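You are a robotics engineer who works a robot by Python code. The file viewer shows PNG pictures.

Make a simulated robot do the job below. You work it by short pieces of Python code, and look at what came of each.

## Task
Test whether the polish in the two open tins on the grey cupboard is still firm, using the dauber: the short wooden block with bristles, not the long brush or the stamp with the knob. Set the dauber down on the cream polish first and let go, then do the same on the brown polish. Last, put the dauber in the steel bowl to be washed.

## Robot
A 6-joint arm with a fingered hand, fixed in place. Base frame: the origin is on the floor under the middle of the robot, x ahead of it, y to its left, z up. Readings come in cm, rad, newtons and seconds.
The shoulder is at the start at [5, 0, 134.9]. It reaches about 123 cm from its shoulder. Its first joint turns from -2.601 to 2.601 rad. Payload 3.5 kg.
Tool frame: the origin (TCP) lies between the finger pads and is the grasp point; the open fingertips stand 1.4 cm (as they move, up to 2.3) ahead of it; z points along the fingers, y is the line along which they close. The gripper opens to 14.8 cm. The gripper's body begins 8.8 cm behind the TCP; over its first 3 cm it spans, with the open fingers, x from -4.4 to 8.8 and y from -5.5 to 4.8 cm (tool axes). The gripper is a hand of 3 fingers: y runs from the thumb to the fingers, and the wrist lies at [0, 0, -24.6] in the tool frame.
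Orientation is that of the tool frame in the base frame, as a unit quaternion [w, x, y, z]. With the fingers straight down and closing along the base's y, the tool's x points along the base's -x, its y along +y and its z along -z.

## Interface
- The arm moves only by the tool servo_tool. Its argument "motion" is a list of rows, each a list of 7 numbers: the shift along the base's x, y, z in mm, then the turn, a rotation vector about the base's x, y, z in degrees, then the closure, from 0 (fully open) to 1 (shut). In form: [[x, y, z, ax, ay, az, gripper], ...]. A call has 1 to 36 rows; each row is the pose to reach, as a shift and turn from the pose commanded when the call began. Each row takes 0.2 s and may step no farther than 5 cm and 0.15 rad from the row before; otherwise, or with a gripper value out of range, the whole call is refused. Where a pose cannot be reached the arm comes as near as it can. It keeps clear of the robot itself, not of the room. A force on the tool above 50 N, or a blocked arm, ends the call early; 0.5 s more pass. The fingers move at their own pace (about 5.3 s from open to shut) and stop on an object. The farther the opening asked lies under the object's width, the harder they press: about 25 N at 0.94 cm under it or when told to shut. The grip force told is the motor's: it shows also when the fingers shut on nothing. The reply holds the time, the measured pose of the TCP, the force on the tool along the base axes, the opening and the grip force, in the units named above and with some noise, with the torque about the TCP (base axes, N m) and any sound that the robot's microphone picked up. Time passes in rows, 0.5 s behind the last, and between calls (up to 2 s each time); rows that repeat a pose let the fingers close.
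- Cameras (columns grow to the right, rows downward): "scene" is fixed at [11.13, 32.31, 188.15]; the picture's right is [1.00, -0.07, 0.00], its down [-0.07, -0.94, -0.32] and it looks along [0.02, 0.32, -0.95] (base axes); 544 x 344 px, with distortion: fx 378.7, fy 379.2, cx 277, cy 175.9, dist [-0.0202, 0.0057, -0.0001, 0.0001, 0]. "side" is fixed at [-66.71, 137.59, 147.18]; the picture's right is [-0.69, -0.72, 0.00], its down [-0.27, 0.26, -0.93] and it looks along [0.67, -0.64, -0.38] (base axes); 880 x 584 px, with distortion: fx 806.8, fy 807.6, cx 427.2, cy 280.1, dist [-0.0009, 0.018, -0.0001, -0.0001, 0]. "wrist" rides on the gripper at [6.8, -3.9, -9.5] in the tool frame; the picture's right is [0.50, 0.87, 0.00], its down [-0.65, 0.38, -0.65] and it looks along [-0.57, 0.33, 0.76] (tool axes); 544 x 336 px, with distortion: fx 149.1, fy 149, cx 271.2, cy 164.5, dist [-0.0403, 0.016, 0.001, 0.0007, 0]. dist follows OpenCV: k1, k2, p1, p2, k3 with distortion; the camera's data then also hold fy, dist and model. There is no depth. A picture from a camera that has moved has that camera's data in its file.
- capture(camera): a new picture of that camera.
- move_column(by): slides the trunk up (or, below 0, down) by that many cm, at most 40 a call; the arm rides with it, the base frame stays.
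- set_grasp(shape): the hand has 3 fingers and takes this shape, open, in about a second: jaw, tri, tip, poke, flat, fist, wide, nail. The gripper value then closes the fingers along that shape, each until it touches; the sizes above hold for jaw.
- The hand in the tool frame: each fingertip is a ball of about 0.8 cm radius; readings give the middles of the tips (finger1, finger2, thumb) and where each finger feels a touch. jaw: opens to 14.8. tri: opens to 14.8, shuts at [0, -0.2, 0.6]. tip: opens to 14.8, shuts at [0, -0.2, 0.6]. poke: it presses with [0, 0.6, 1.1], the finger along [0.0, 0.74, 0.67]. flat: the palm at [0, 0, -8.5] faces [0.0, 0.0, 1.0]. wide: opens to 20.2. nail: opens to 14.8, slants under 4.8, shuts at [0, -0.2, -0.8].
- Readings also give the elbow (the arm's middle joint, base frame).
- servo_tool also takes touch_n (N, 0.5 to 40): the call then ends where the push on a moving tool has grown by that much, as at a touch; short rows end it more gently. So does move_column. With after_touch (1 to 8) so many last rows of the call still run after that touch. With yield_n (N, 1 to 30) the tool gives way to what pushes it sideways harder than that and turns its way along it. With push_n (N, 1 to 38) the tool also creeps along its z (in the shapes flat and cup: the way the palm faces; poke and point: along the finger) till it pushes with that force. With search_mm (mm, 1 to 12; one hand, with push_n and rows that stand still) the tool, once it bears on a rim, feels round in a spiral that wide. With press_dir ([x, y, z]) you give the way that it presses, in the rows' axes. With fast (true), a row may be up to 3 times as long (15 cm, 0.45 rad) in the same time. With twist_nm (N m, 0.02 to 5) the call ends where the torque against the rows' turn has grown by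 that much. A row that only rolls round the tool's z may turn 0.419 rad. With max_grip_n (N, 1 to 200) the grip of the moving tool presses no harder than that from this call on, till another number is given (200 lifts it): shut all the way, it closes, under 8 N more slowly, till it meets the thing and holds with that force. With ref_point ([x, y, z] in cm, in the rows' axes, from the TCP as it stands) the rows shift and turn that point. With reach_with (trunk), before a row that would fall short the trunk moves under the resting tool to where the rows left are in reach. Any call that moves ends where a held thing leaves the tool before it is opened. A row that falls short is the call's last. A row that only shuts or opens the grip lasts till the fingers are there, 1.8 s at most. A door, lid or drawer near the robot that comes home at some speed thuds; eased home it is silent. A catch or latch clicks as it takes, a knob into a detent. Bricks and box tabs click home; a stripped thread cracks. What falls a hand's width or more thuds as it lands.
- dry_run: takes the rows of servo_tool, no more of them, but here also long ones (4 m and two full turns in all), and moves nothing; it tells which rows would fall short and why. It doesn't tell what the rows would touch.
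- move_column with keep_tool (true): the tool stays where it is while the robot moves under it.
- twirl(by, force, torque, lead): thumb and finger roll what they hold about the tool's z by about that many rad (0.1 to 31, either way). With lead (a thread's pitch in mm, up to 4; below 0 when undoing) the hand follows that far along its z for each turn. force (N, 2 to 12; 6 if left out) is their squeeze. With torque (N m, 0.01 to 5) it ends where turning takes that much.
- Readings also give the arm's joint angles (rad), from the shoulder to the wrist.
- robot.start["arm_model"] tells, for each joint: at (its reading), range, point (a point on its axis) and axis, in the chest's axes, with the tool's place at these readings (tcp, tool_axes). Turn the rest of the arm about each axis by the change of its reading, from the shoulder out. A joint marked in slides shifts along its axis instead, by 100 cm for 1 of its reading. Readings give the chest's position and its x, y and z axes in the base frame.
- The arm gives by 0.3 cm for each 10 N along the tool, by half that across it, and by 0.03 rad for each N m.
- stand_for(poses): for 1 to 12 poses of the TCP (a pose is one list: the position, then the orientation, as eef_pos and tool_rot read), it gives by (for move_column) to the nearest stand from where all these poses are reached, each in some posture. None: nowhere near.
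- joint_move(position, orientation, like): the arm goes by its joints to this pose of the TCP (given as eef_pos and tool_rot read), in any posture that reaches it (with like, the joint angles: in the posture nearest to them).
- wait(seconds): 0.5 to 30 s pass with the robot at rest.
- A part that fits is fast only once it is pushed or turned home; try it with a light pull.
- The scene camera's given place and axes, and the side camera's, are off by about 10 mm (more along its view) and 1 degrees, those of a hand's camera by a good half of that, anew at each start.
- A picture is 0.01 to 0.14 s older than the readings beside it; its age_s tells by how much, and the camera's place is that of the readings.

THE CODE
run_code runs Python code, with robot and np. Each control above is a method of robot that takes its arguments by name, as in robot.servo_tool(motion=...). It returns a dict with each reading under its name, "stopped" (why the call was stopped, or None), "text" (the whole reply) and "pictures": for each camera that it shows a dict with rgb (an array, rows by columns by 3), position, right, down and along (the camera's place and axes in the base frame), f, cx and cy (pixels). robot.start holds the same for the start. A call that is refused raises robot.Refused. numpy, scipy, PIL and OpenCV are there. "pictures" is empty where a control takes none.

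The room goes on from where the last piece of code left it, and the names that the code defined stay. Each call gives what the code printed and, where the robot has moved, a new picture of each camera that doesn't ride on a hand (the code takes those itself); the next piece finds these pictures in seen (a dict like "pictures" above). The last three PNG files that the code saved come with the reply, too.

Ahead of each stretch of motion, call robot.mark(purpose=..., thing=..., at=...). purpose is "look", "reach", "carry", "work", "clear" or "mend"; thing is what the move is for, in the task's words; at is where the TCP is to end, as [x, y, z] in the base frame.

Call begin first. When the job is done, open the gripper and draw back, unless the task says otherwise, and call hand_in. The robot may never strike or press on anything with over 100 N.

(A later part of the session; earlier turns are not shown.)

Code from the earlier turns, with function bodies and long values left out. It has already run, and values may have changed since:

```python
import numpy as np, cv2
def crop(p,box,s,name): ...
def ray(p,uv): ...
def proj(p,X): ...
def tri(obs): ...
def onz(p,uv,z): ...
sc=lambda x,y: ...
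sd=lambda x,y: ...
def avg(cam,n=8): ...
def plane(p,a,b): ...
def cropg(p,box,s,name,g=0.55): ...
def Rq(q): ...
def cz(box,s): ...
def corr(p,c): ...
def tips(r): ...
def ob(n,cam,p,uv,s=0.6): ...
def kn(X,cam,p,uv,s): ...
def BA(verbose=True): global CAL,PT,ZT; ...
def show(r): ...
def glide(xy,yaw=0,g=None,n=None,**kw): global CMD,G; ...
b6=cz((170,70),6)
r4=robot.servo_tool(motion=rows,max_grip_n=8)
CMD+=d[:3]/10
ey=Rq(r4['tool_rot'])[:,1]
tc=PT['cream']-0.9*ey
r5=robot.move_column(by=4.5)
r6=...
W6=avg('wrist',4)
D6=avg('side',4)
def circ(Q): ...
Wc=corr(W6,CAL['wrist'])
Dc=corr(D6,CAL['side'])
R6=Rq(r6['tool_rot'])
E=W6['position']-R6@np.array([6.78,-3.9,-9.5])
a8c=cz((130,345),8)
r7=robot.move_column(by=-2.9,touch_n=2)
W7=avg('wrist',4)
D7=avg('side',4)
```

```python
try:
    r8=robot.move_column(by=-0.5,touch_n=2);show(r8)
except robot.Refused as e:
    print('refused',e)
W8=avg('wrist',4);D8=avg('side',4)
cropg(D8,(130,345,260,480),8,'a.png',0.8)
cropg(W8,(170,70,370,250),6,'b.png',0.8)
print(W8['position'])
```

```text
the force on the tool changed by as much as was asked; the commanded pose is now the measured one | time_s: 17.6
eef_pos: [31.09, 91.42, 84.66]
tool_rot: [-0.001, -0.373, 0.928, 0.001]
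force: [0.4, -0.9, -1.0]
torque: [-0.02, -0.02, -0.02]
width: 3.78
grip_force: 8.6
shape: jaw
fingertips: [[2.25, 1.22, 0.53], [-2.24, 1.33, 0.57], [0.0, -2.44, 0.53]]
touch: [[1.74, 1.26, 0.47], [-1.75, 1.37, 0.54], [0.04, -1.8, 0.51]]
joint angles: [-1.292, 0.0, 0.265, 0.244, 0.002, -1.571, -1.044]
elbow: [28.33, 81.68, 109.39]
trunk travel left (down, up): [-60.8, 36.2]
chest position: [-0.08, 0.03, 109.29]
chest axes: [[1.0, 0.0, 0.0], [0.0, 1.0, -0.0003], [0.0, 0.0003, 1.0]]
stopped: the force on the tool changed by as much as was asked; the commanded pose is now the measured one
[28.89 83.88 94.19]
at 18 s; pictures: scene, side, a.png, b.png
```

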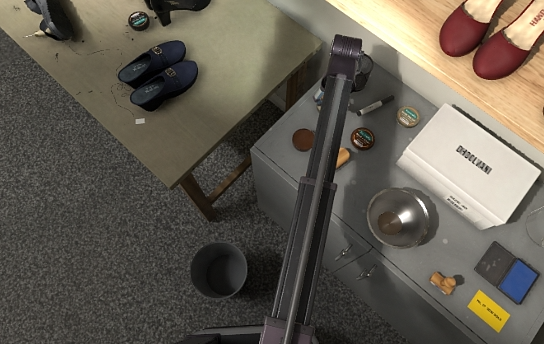

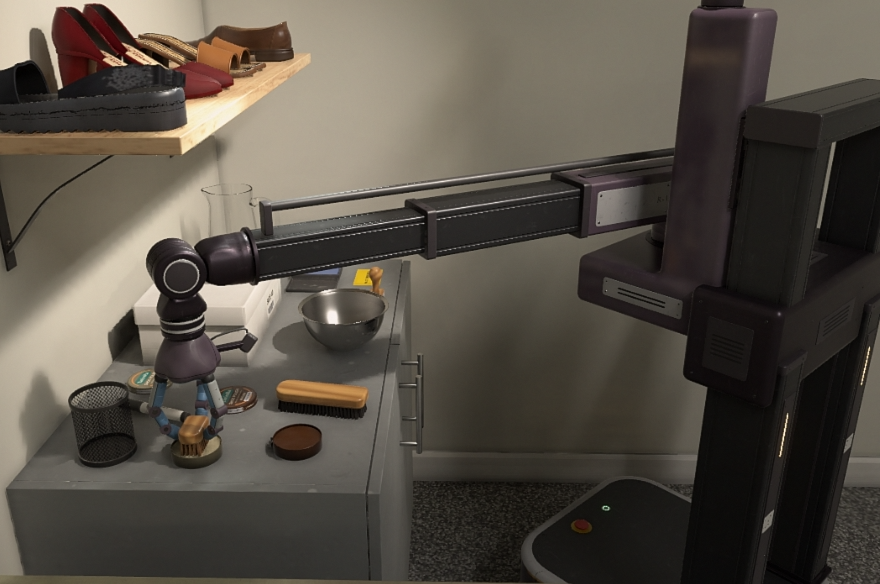

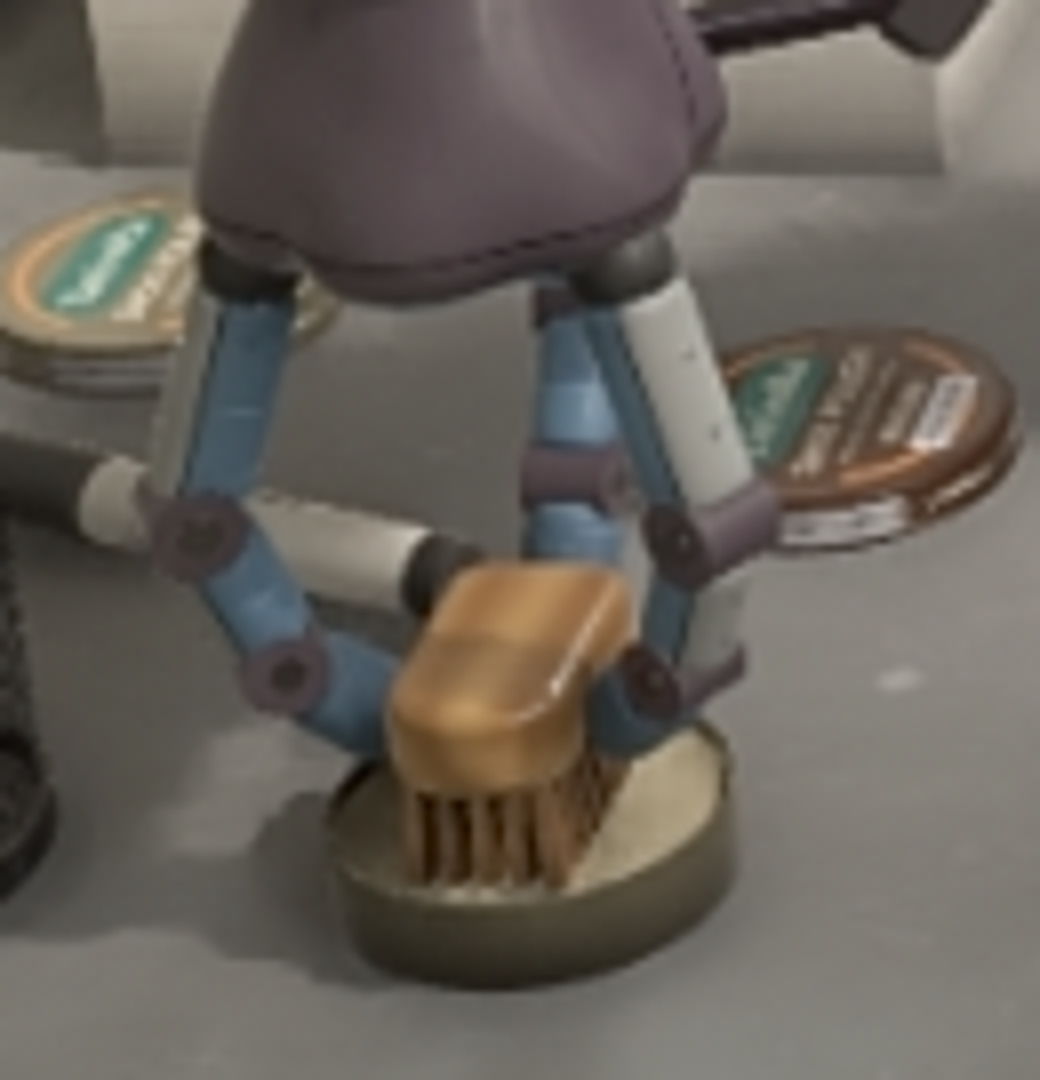

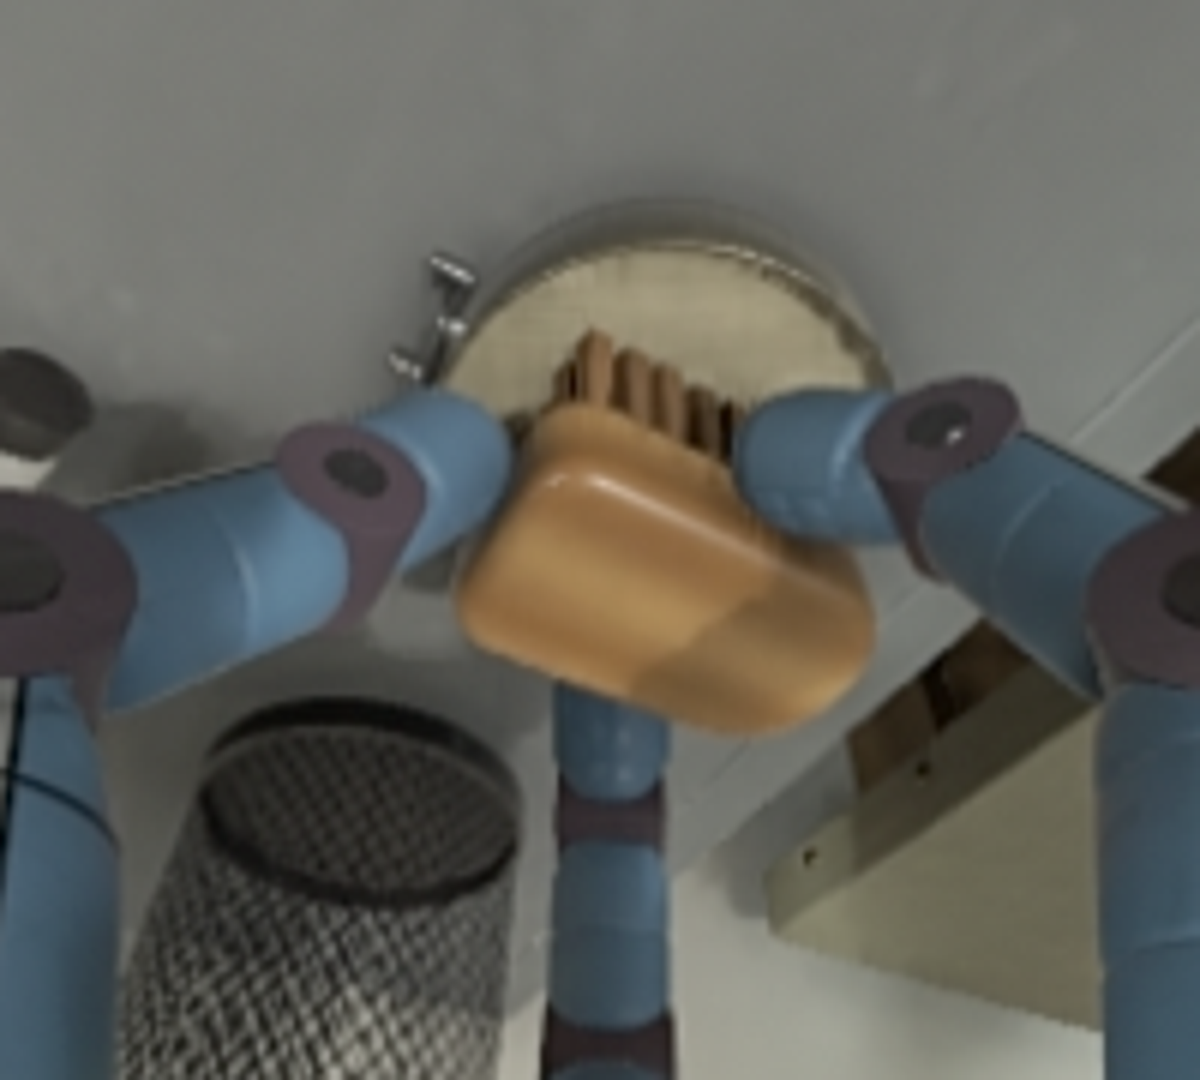

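```python
CMD=np.array([31.09,91.2,84.7])
robot.mark(purpose='clear',thing='dauber on the cream polish',at=[31.1,91.3,84.7])
r9=robot.servo_tool(motion=[[0,0,0,0,0,0,0.44]]);G=0.44;show(r9)
D9a=avg('side',3)
r9=robot.wait(seconds=1.5);show(r9)
W9=avg('wrist',4);D9=avg('side',4)
cropg(D9,(130,345,260,480),8,'a.png',0.8)
cropg(W9,(170,70,370,250),6,'b.png',0.8)
print(W9['position'])
```

```text
None | time_s: 19.2
eef_pos: [31.07, 91.41, 84.69]
tool_rot: [-0.001, -0.373, 0.928, 0.0]
force: [0.2, 0.4, 0.1]
mean force: [-0.05, -0.01, -0.02]
torque: [0.01, 0.0, -0.05]
width: 8.2
grip_force: 0.2
shape: jaw
fingertips: [[4.24, 2.37, 0.52], [-4.22, 2.55, 0.62], [0.0, -4.91, 0.59]]
joint angles: [-1.293, 0.0, 0.265, 0.244, 0.002, -1.573, -1.044]
elbow: [28.35, 81.74, 109.37]
joints allow a turn about the tool's z of: [4.014, -1.92]
trunk travel left (down, up): [-60.8, 36.2]
chest position: [-0.09, 0.02, 109.3]
chest axes: [[1.0, 0.0, 0.0001], [0.0, 1.0, -0.0002], [-0.0001, 0.0002, 1.0]]
None | time_s: 20.7
eef_pos: [31.07, 91.41, 84.69]
tool_rot: [-0.001, -0.373, 0.928, 0.0]
force: [0.4, 0.3, -0.2]
mean force: [0.28, -0.15, -0.05]
torque: [0.02, 0.0, 0.01]
width: 8.2
grip_force: 0.1
shape: jaw
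fingertips: [[4.24, 2.37, 0.52], [-4.22, 2.55, 0.62], [0.0, -4.91, 0.59]]
joint angles: [-1.293, 0.0, 0.265, 0.244, 0.002, -1.573, -1.044]
elbow: [28.35, 81.74, 109.37]
trunk travel left (down, up): [-60.8, 36.2]
chest position: [-0.09, 0.02, 109.3]
chest axes: [[1.0, 0.0, 0.0001], [0.0, 1.0, -0.0002], [-0.0001, 0.0002, 1.0]]
[28.87 83.88 94.23]
at 21 s; pictures: scene, side, a.png, b.png
```

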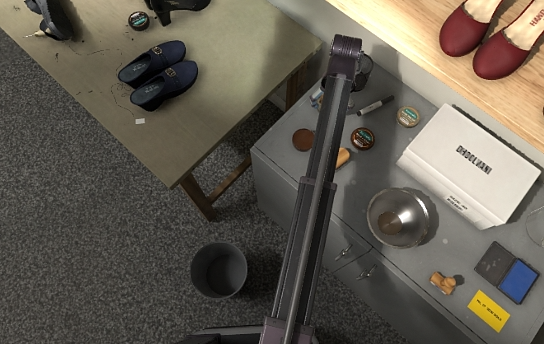

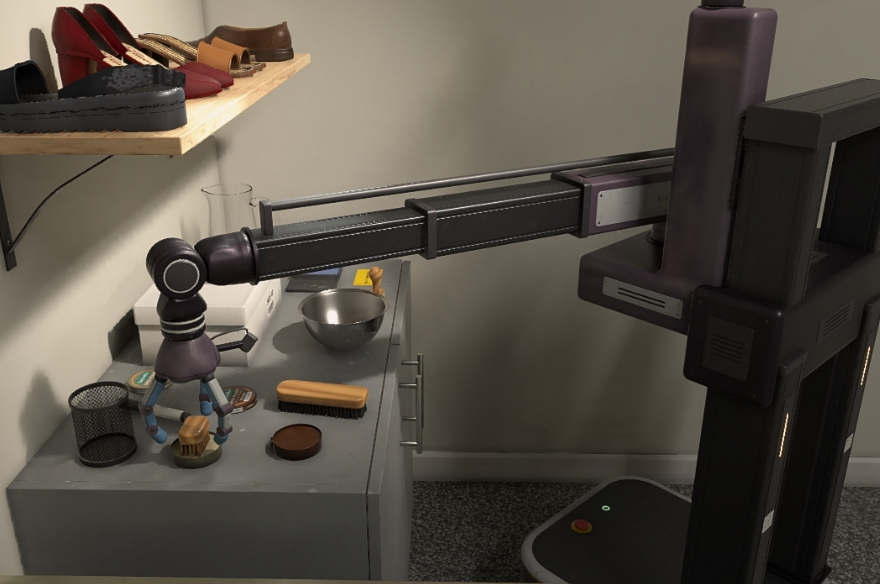

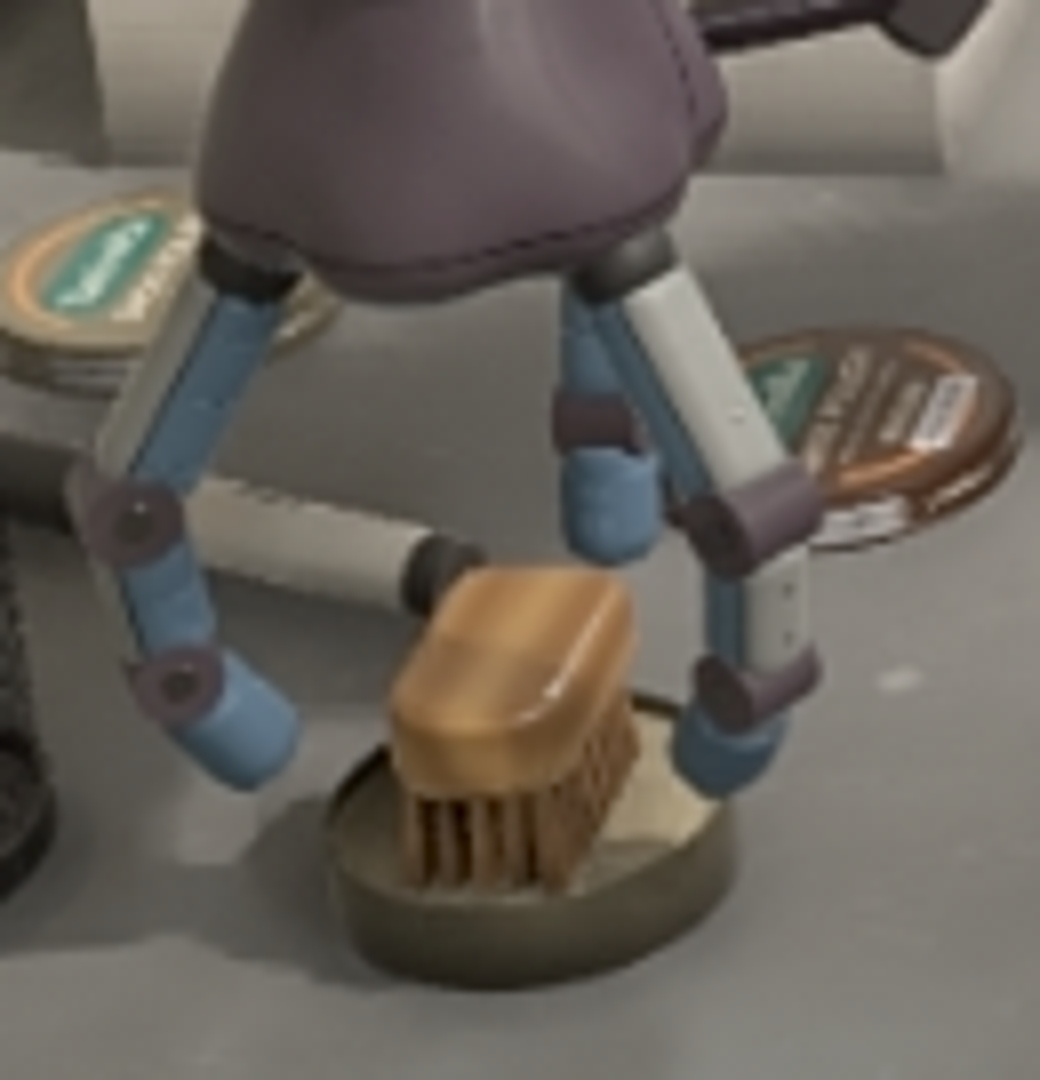

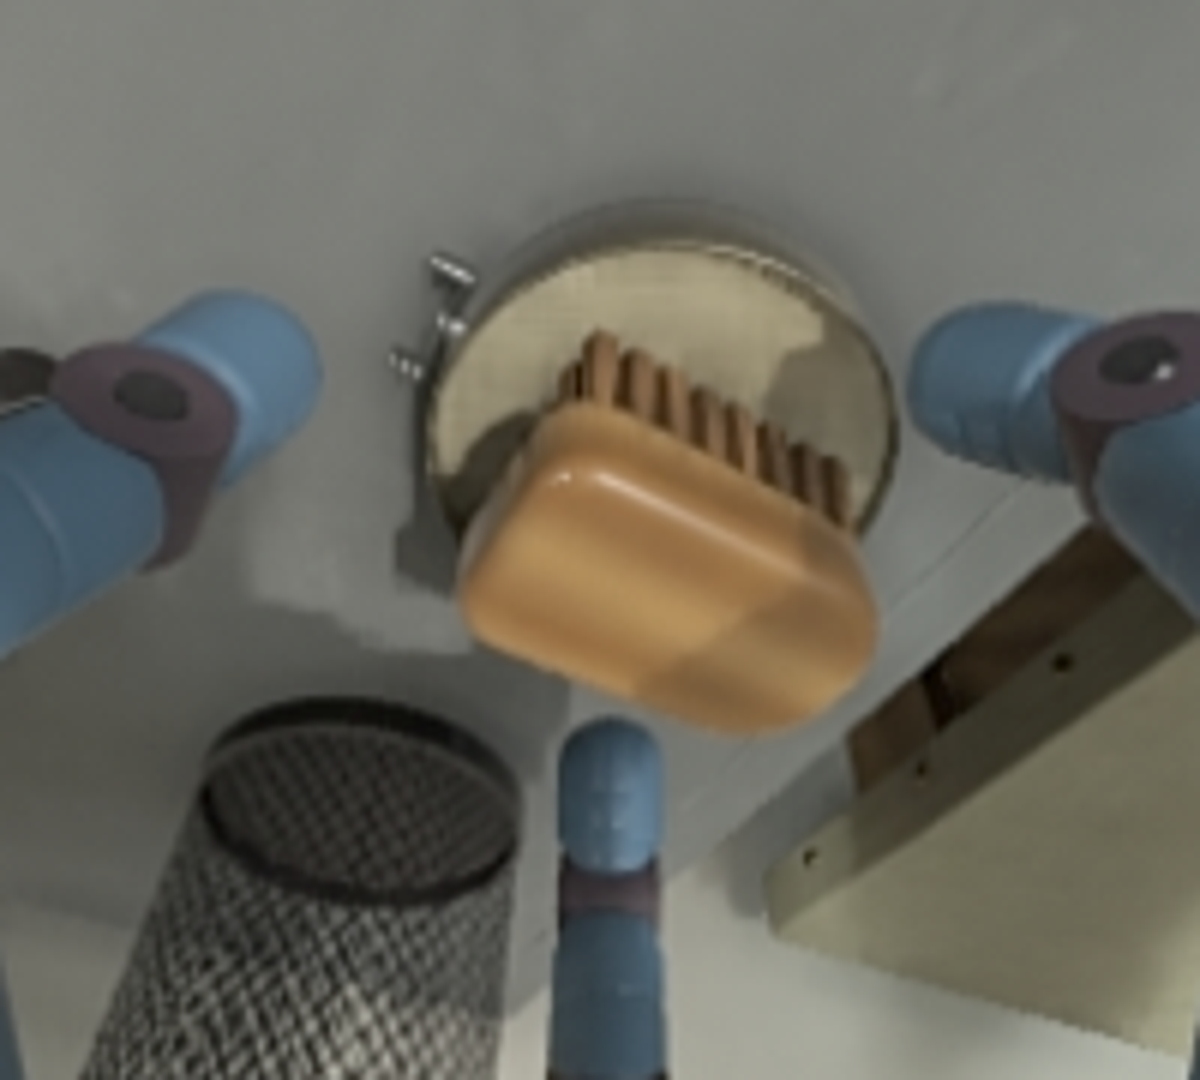

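```python
CMD=np.array([31.08,91.3,84.7])
robot.mark(purpose='reach',thing='dauber',at=[31.1,91.3,84.7])
r10=robot.servo_tool(motion=[[0,0,0,0,0,0,1.0]],max_grip_n=8);G=1.0;show(r10)
tb=PT['brown']+[0,0.05,0]-0.9*ey;print(tb)
if 3.2<r10['width']<4.3 and r10['grip_force']>5:
    robot.mark(purpose='carry',thing='dauber onto the brown polish',at=[float(tb[0]),float(tb[1]),84.7])
    r11=robot.move_column(by=3.0);CMD[2]+=3;show(r11)
    if not r11['stopped'] and r11['width']>3:
        r12=glide(tb,n=7);show(r12)
W12=avg('wrist',4);D12=avg('side',4)
cropg(D12,(230,340,360,475),8,'a.png',0.7)
cropg(W12,(170,70,370,250),6,'b.png',0.7)
print(W12['position'])
```

```text
None | time_s: 23.8
eef_pos: [31.08, 91.41, 84.69]
tool_rot: [-0.001, -0.373, 0.928, 0.0]
force: [0.2, 0.1, -0.1]
mean force: [0.18, 0.11, 0.18]
torque: [0.01, 0.01, -0.01]
width: 3.42
grip_force: 7.5
shape: jaw
fingertips: [[2.29, 1.13, 0.46], [-2.22, 1.14, 0.55], [-0.02, -1.96, 0.4]]
touch: [[1.73, 1.13, 0.38], [-1.65, 1.07, 0.49], [-0.01, -1.37, 0.45]]
joint angles: [-1.293, 0.0, 0.265, 0.244, 0.002, -1.573, -1.044]
elbow: [28.35, 81.74, 109.37]
joints allow a turn about the tool's z of: [4.014, -1.92]
trunk travel left (down, up): [-60.8, 36.2]
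chest position: [-0.09, 0.02, 109.3]
chest axes: [[1.0, 0.0, 0.0001], [0.0, 1.0, -0.0002], [-0.0001, 0.0002, 1.0]]
[22.50831797 79.29839292 81.69913906]
None | time_s: 24.8
eef_pos: [31.1, 91.41, 87.54]
tool_rot: [-0.001, -0.373, 0.928, 0.0]
force: [-0.1, -1.0, -0.6]
torque: [-0.01, 0.0, 0.01]
width: 3.43
grip_force: 7.6
shape: jaw
fingertips: [[2.29, 1.13, 0.46], [-2.28, 1.21, 0.54], [-0.02, -1.96, 0.4]]
touch: [[1.86, 1.15, 0.55], [-1.55, 1.2, 0.55], [0.0, -1.4, 0.54]]
joint angles: [-1.293, 0.0, 0.265, 0.244, 0.002, -1.573, -1.044]
elbow: [28.48, 82.13, 112.63]
trunk travel left (down, up): [-63.8, 33.2]
chest position: [0.01, 0.07, 112.22]
chest axes: [[1.0, 0.0, 0.0], [0.0, 1.0, -0.0003], [0.0, 0.0003, 1.0]]
None | time_s: 26.8
eef_pos: [22.57, 79.32, 87.76]
tool_rot: [-0.001, -0.373, 0.928, 0.0]
force: [-0.2, -0.1, -0.5]
torque: [0.0, 0.01, 0.01]
width: 3.42
grip_force: 8.3
shape: jaw
fingertips: [[2.29, 1.24, 0.54], [-2.28, 1.21, 0.54], [0.04, -2.09, 0.5]]
touch: [[1.67, 1.28, 0.5], [-1.67, 1.19, 0.53], [-0.02, -1.38, 0.45]]
joint angles: [-1.354, 0.0, 0.197, 0.176, 0.002, -1.571, -0.983]
elbow: [20.27, 69.57, 112.24]
joints allow a turn about the tool's z of: [3.84, -1.92]
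trunk travel left (down, up): [-63.8, 33.2]
chest position: [0.02, 0.06, 112.26]
chest axes: [[1.0, 0.0, 0.0], [0.0, 1.0, -0.0002], [0.0, 0.0002, 1.0]]
[20.34 71.97 97.2 ]
at 27 s; pictures: scene, side, a.png, b.png
```

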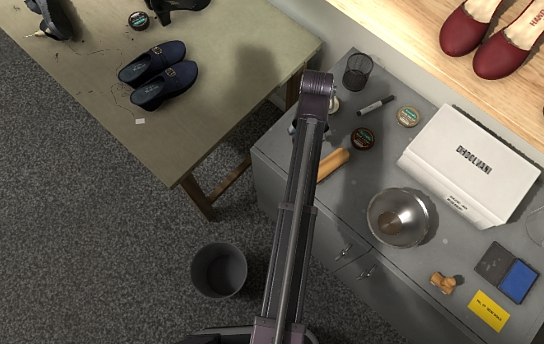

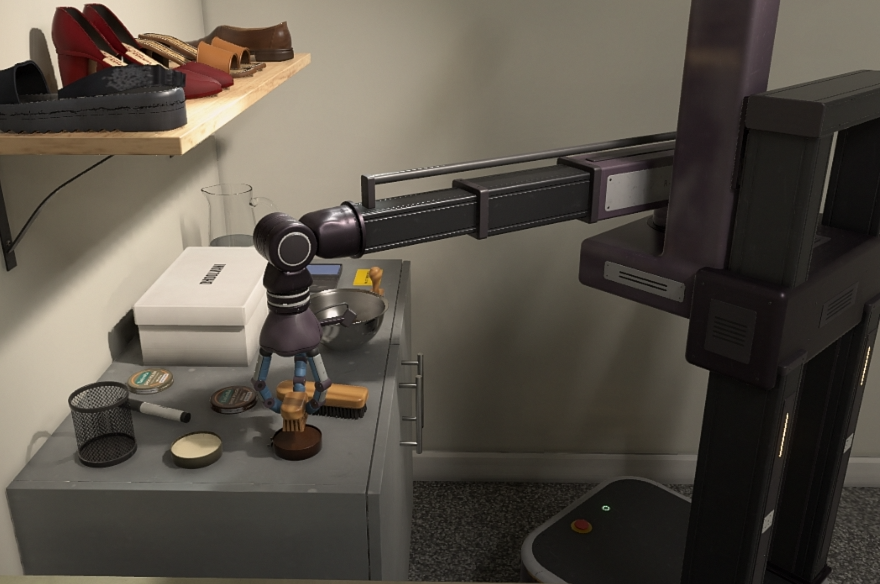

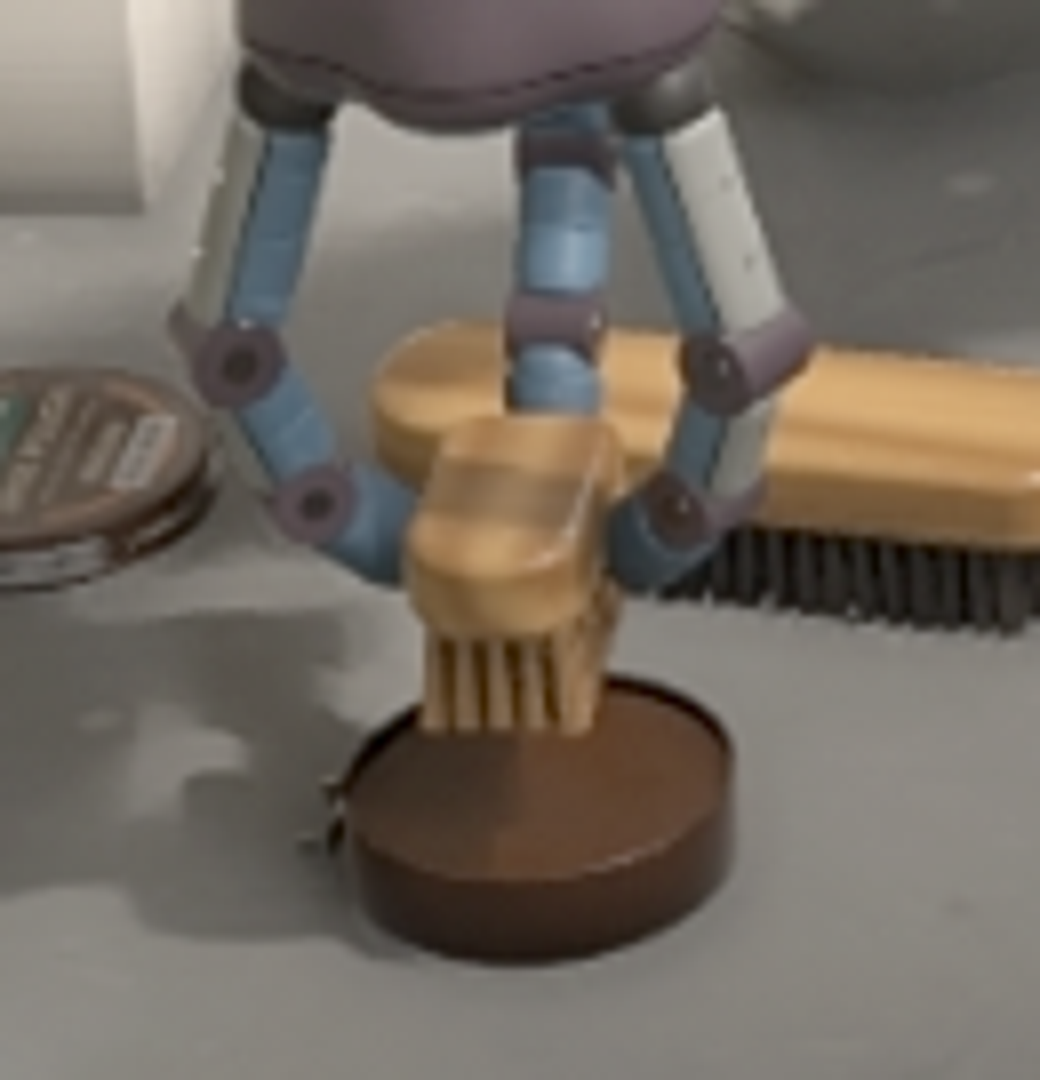

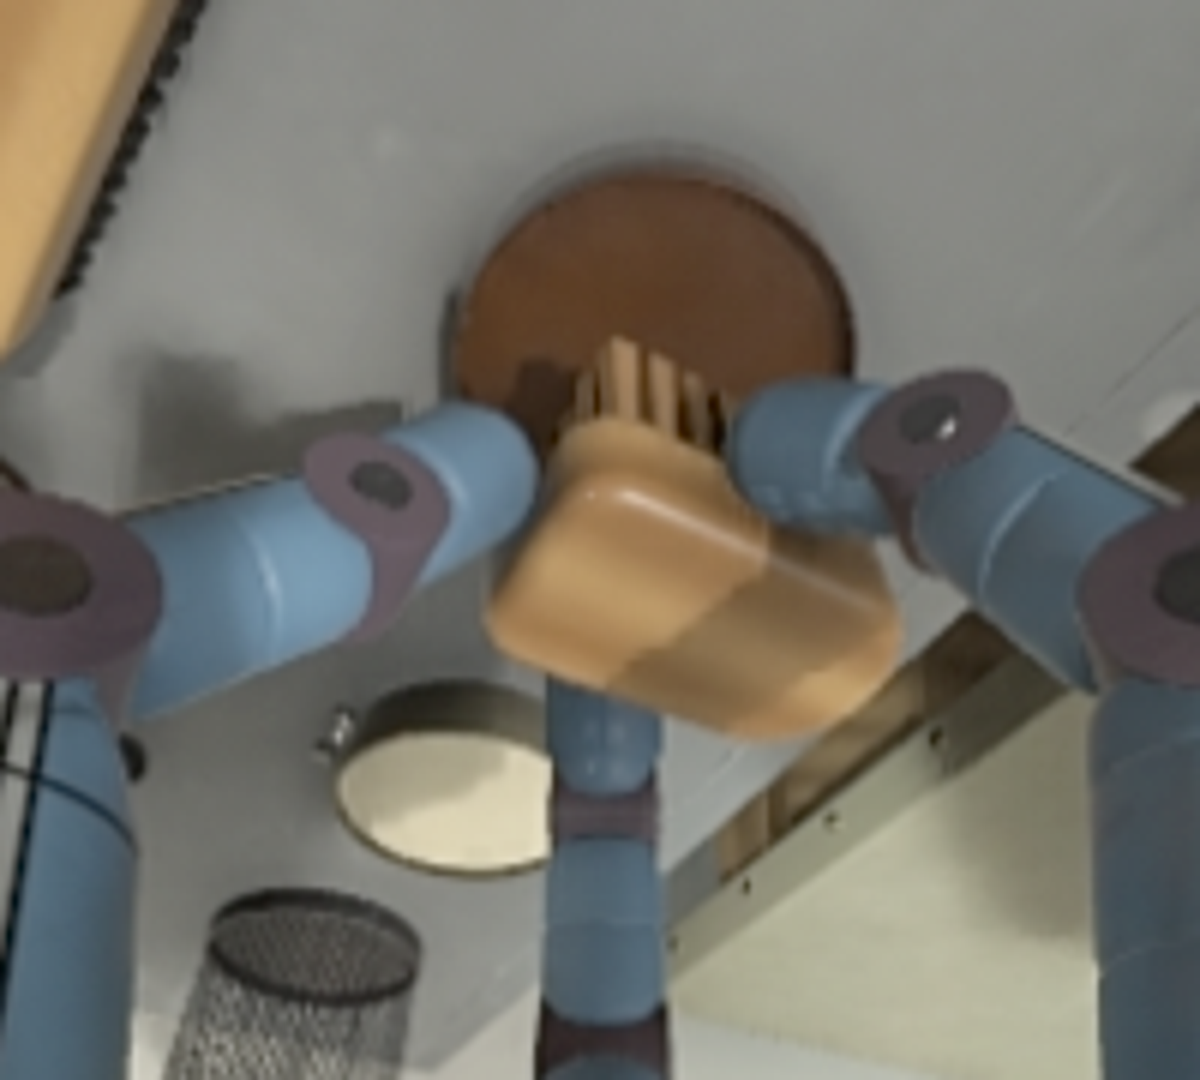

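```python
Wc=corr(W12,CAL['wrist']);Dc=corr(D12,CAL['side']);R6=Rq(r12['tool_rot']);E=W12['position']-R6@np.array([6.78,-3.9,-9.5]);print(E)
a8d=cz((230,340),8)
for z in(81.7,81.85,82.0):
    c,r=circ([onz(Wc,b6(*uv),z) for uv in[(453,365),(472,285),(530,212),(600,176),(670,167),(750,192),(815,248),(850,320),(853,365)]]);print(z,'wrist',c.round(2),round(r,2),((np.r_[c,z]-E)@R6).round(2))
    c,r=circ([onz(Dc,a8d(*uv),z) for uv in[(342,795),(375,735),(620,676),(690,697),(737,755),(700,822),(620,866),(510,882),(400,863)]]);print(z,'side',c.round(2),round(r,2),((np.r_[c,z]-E)@R6).round(2))
for uv in[(422,730),(592,736)]:print('foot',((onz(Dc,a8d(*uv),E[2]-3.33)-E)@R6).round(2))
print('foot w',((onz(Wc,b6(615,334),E[2]-3.33)-E)@R6).round(2))
Wc9=corr(W9,CAL['wrist']);E9=W9['position']-R6@np.array([6.78,-3.9,-9.5])
for uv in[(596,328),(850,460)]:print('foot w9',((onz(Wc9,b6(*uv),E9[2]-3.33)-E9)@R6).round(2))
```

```text
[22.51728725 79.47028895 87.69034775]
81.7 wrist [21.99 80.15] 3.65 [-0.1   0.85  5.99]
81.7 side [21.96 79.83] 3.61 [0.14 0.64 5.99]
81.85 wrist [21.98 80.07] 3.61 [-0.03  0.8   5.84]
81.85 side [21.76 79.96] 3.6 [0.2  0.87 5.84]
82.0 wrist [21.96 79.99] 3.57 [0.03 0.75 5.69]
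82.0 side [21.56 80.09] 3.59 [0.25 1.1  5.69]
foot [-1.31  3.41  3.33]
foot [1.81 3.47 3.34]
foot w [ 1.38 -0.81  3.33]
foot w9 [ 1.36 -1.11  3.33]
foot w9 [1.46 3.58 3.34]
at 27 s; pictures: none, as the robot has not moved
```

```python
tb2=CMD-0.55*ey
robot.mark(purpose='carry',thing='dauber onto the brown polish',at=[float(tb2[0]),float(tb2[1]),84.65])
r13=glide(tb2,n=1);show(r13)
r14=robot.move_column(by=-3.2,touch_n=2);show(r14)
W14=avg('wrist',4);D14=avg('side',4)
cropg(D14,(230,340,360,475),8,'a.png',0.7)
cropg(W14,(170,70,370,250),6,'b.png',0.7)
print(W14['position'])
```

```text
None | time_s: 27.5
eef_pos: [22.92, 78.96, 87.75]
tool_rot: [-0.001, -0.373, 0.928, 0.0]
force: [0.1, -0.3, 0.2]
torque: [0.01, -0.03, 0.01]
width: 3.49
grip_force: 8.0
shape: jaw
fingertips: [[2.26, 1.05, 0.59], [-2.22, 1.13, 0.46], [0.03, -1.97, 0.47]]
touch: [[1.75, 1.11, 0.56], [-1.71, 1.09, 0.52], [-0.02, -1.38, 0.41]]
joint angles: [-1.347, 0.0, 0.195, 0.175, 0.002, -1.573, -0.988]
elbow: [20.47, 69.15, 112.37]
joints allow a turn about the tool's z of: [3.84, -1.92]
trunk travel left (down, up): [-63.8, 33.2]
chest position: [0.02, 0.06, 112.26]
chest axes: [[1.0, 0.0, 0.0], [0.0, 1.0, -0.0002], [0.0, 0.0002, 1.0]]
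the force on the tool changed by as much as was asked; the commanded pose is now the measured one | time_s: 30.5
eef_pos: [22.82, 78.87, 84.51]
tool_rot: [-0.001, -0.373, 0.928, 0.001]
force: [0.9, 0.2, 3.2]
torque: [0.03, 0.0, -0.01]
width: 3.48
grip_force: 8.1
shape: jaw
fingertips: [[2.27, 1.27, 0.45], [-2.22, 1.13, 0.46], [0.03, -1.97, 0.47]]
touch: [[1.71, 1.21, 0.49], [-1.75, 1.06, 0.46], [-0.02, -1.44, 0.37]]
joint angles: [-1.347, 0.0, 0.195, 0.175, 0.003, -1.571, -0.988]
elbow: [20.38, 69.18, 108.85]
trunk travel left (down, up): [-60.7, 36.3]
chest position: [-0.03, -0.1, 109.12]
chest axes: [[1.0, -0.0001, 0.0001], [0.0001, 1.0, 0.0], [-0.0001, 0.0, 1.0]]
stopped: the force on the tool changed by as much as was asked; the commanded pose is now the measured one
[20.69 71.3  94.1 ]
at 30 s; pictures: scene, side, a.png, b.png
```

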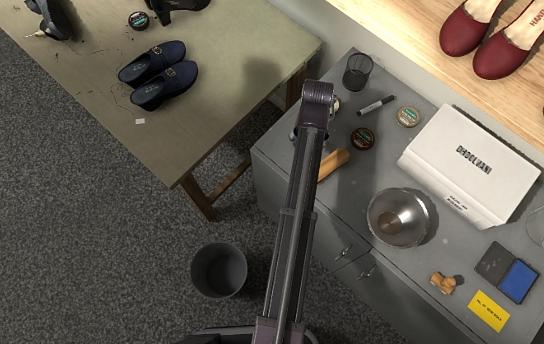

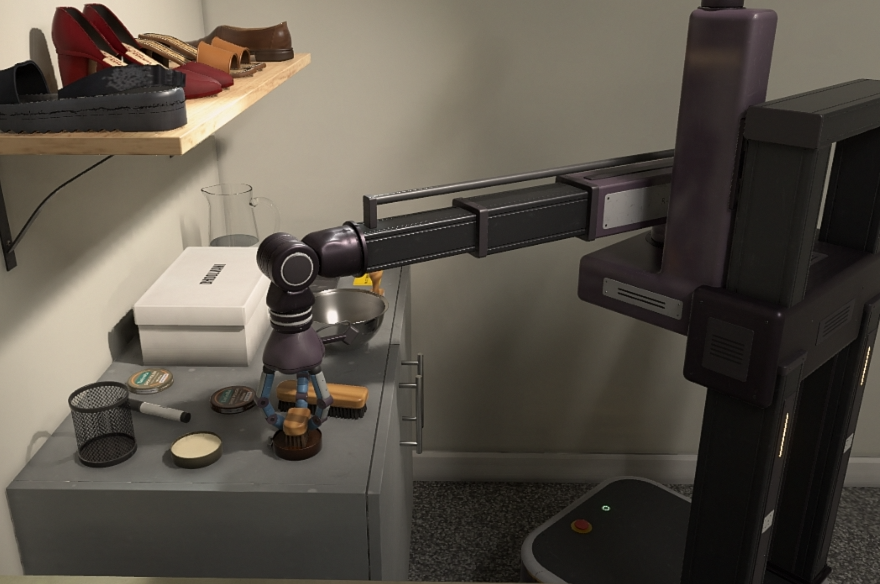

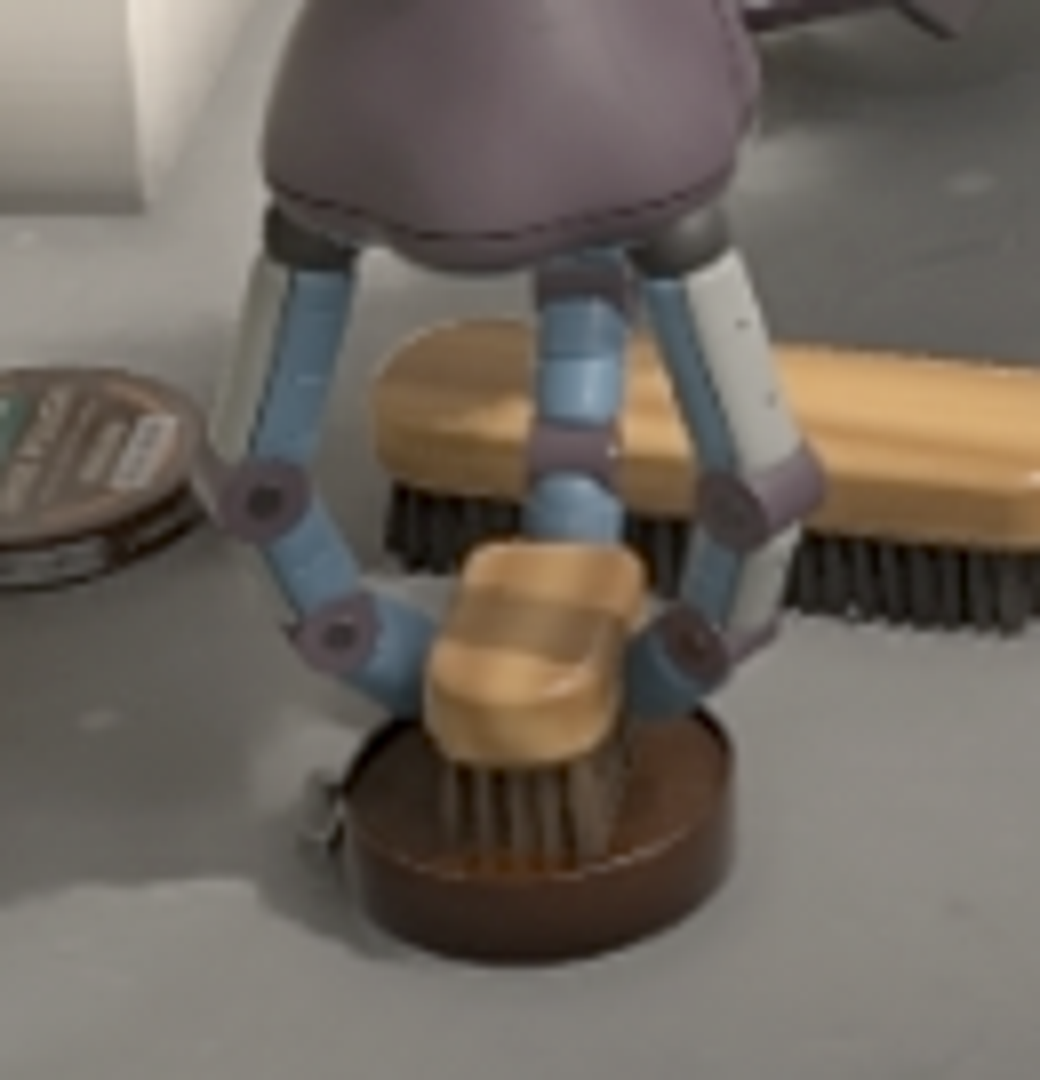

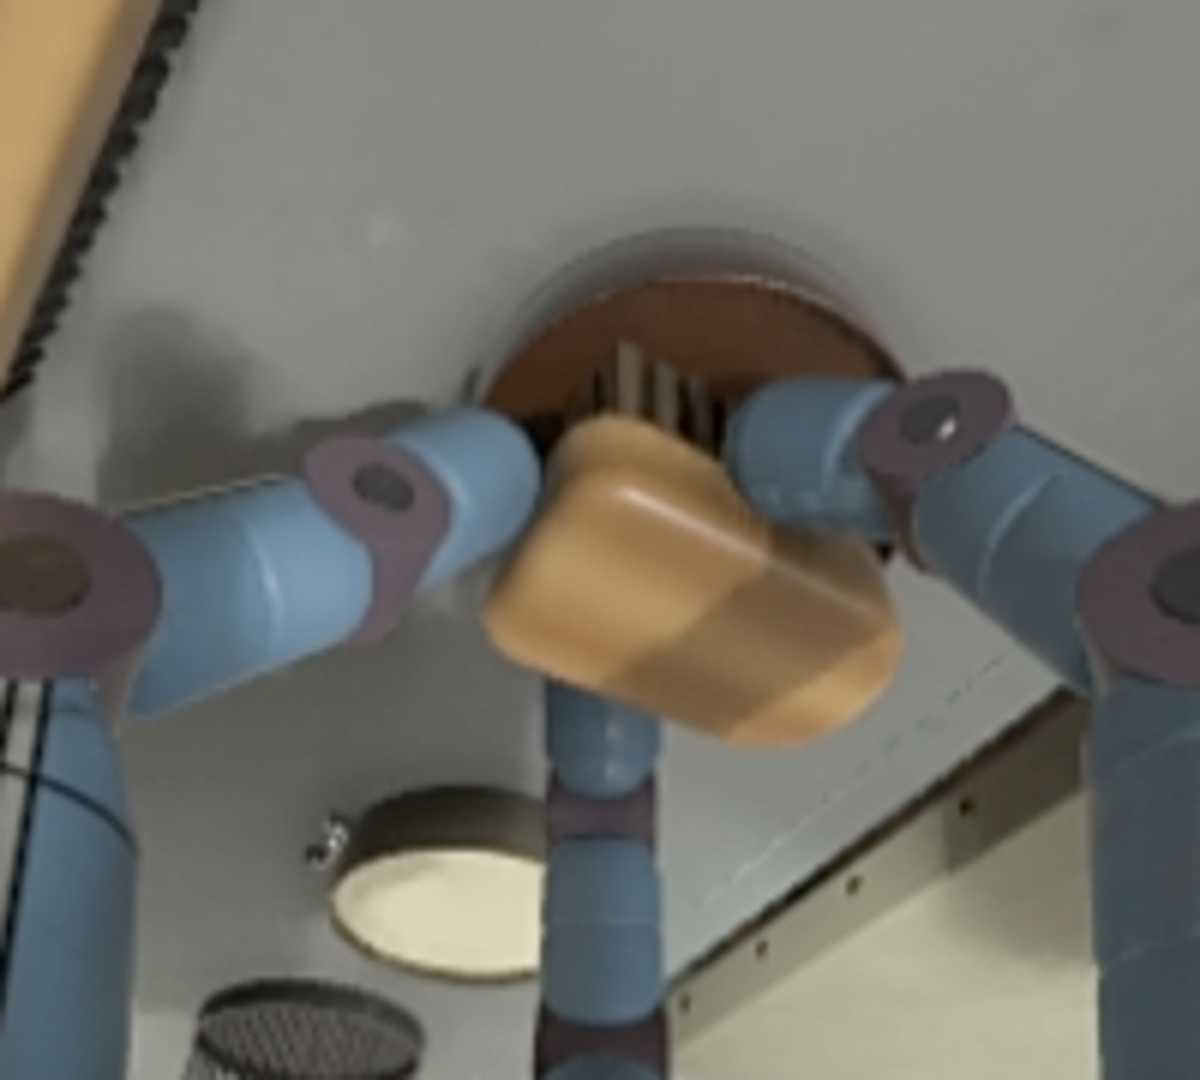

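```python
CMD=np.array([22.85,78.85,84.55])
robot.mark(purpose='clear',thing='dauber on the brown polish',at=[22.85,78.85,84.55])
r15=robot.servo_tool(motion=[[0,0,0,0,0,0,0.44]]);G=0.44;show(r15)
r15=robot.wait(seconds=1.5);show(r15)
W15=avg('wrist',4);D15=avg('side',4);S15=avg('scene',4)
cropg(D15,(230,340,360,475),8,'a.png',0.7)
cropg(W15,(170,70,370,250),6,'b.png',0.7)
cropg(S15,(350,170,450,270),10,'c.png',0.8)
print(W15['position'])
```

```text
None | time_s: 32.0
eef_pos: [22.81, 78.88, 84.49]
tool_rot: [-0.001, -0.373, 0.928, 0.0]
force: [-1.1, 0.1, 0.2]
mean force: [0.24, -0.09, 0.79]
torque: [-0.01, 0.0, 0.02]
width: 8.16
grip_force: 0.1
shape: jaw
fingertips: [[4.16, 2.41, 0.59], [-4.36, 2.49, 0.59], [-0.03, -4.85, 0.57]]
joint angles: [-1.347, 0.0, 0.195, 0.175, 0.002, -1.573, -0.988]
elbow: [20.98, 69.21, 108.95]
joints allow a turn about the tool's z of: [3.84, -1.92]
trunk travel left (down, up): [-60.7, 36.3]
chest position: [-0.03, -0.08, 109.12]
chest axes: [[1.0, 0.0, 0.0001], [0.0, 1.0, -0.0002], [-0.0001, 0.0002, 1.0]]
None | time_s: 33.5
eef_pos: [22.81, 78.88, 84.49]
tool_rot: [-0.001, -0.373, 0.928, 0.0]
force: [-0.3, -0.4, -0.3]
mean force: [0.05, -0.03, 0.0]
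torque: [0.01, 0.02, 0.0]
width: 8.18
grip_force: 0.1
shape: jaw
fingertips: [[4.16, 2.41, 0.59], [-4.36, 2.49, 0.59], [-0.03, -4.85, 0.57]]
joint angles: [-1.347, 0.0, 0.195, 0.175, 0.002, -1.573, -0.988]
elbow: [20.98, 69.21, 108.95]
trunk travel left (down, up): [-60.7, 36.3]
chest position: [-0.03, -0.08, 109.12]
chest axes: [[1.0, 0.0, 0.0001], [0.0, 1.0, -0.0002], [-0.0001, 0.0002, 1.0]]
[20.68 71.33 94.09]
at 34 s; pictures: scene, side, a.png, b.png, c.png
```

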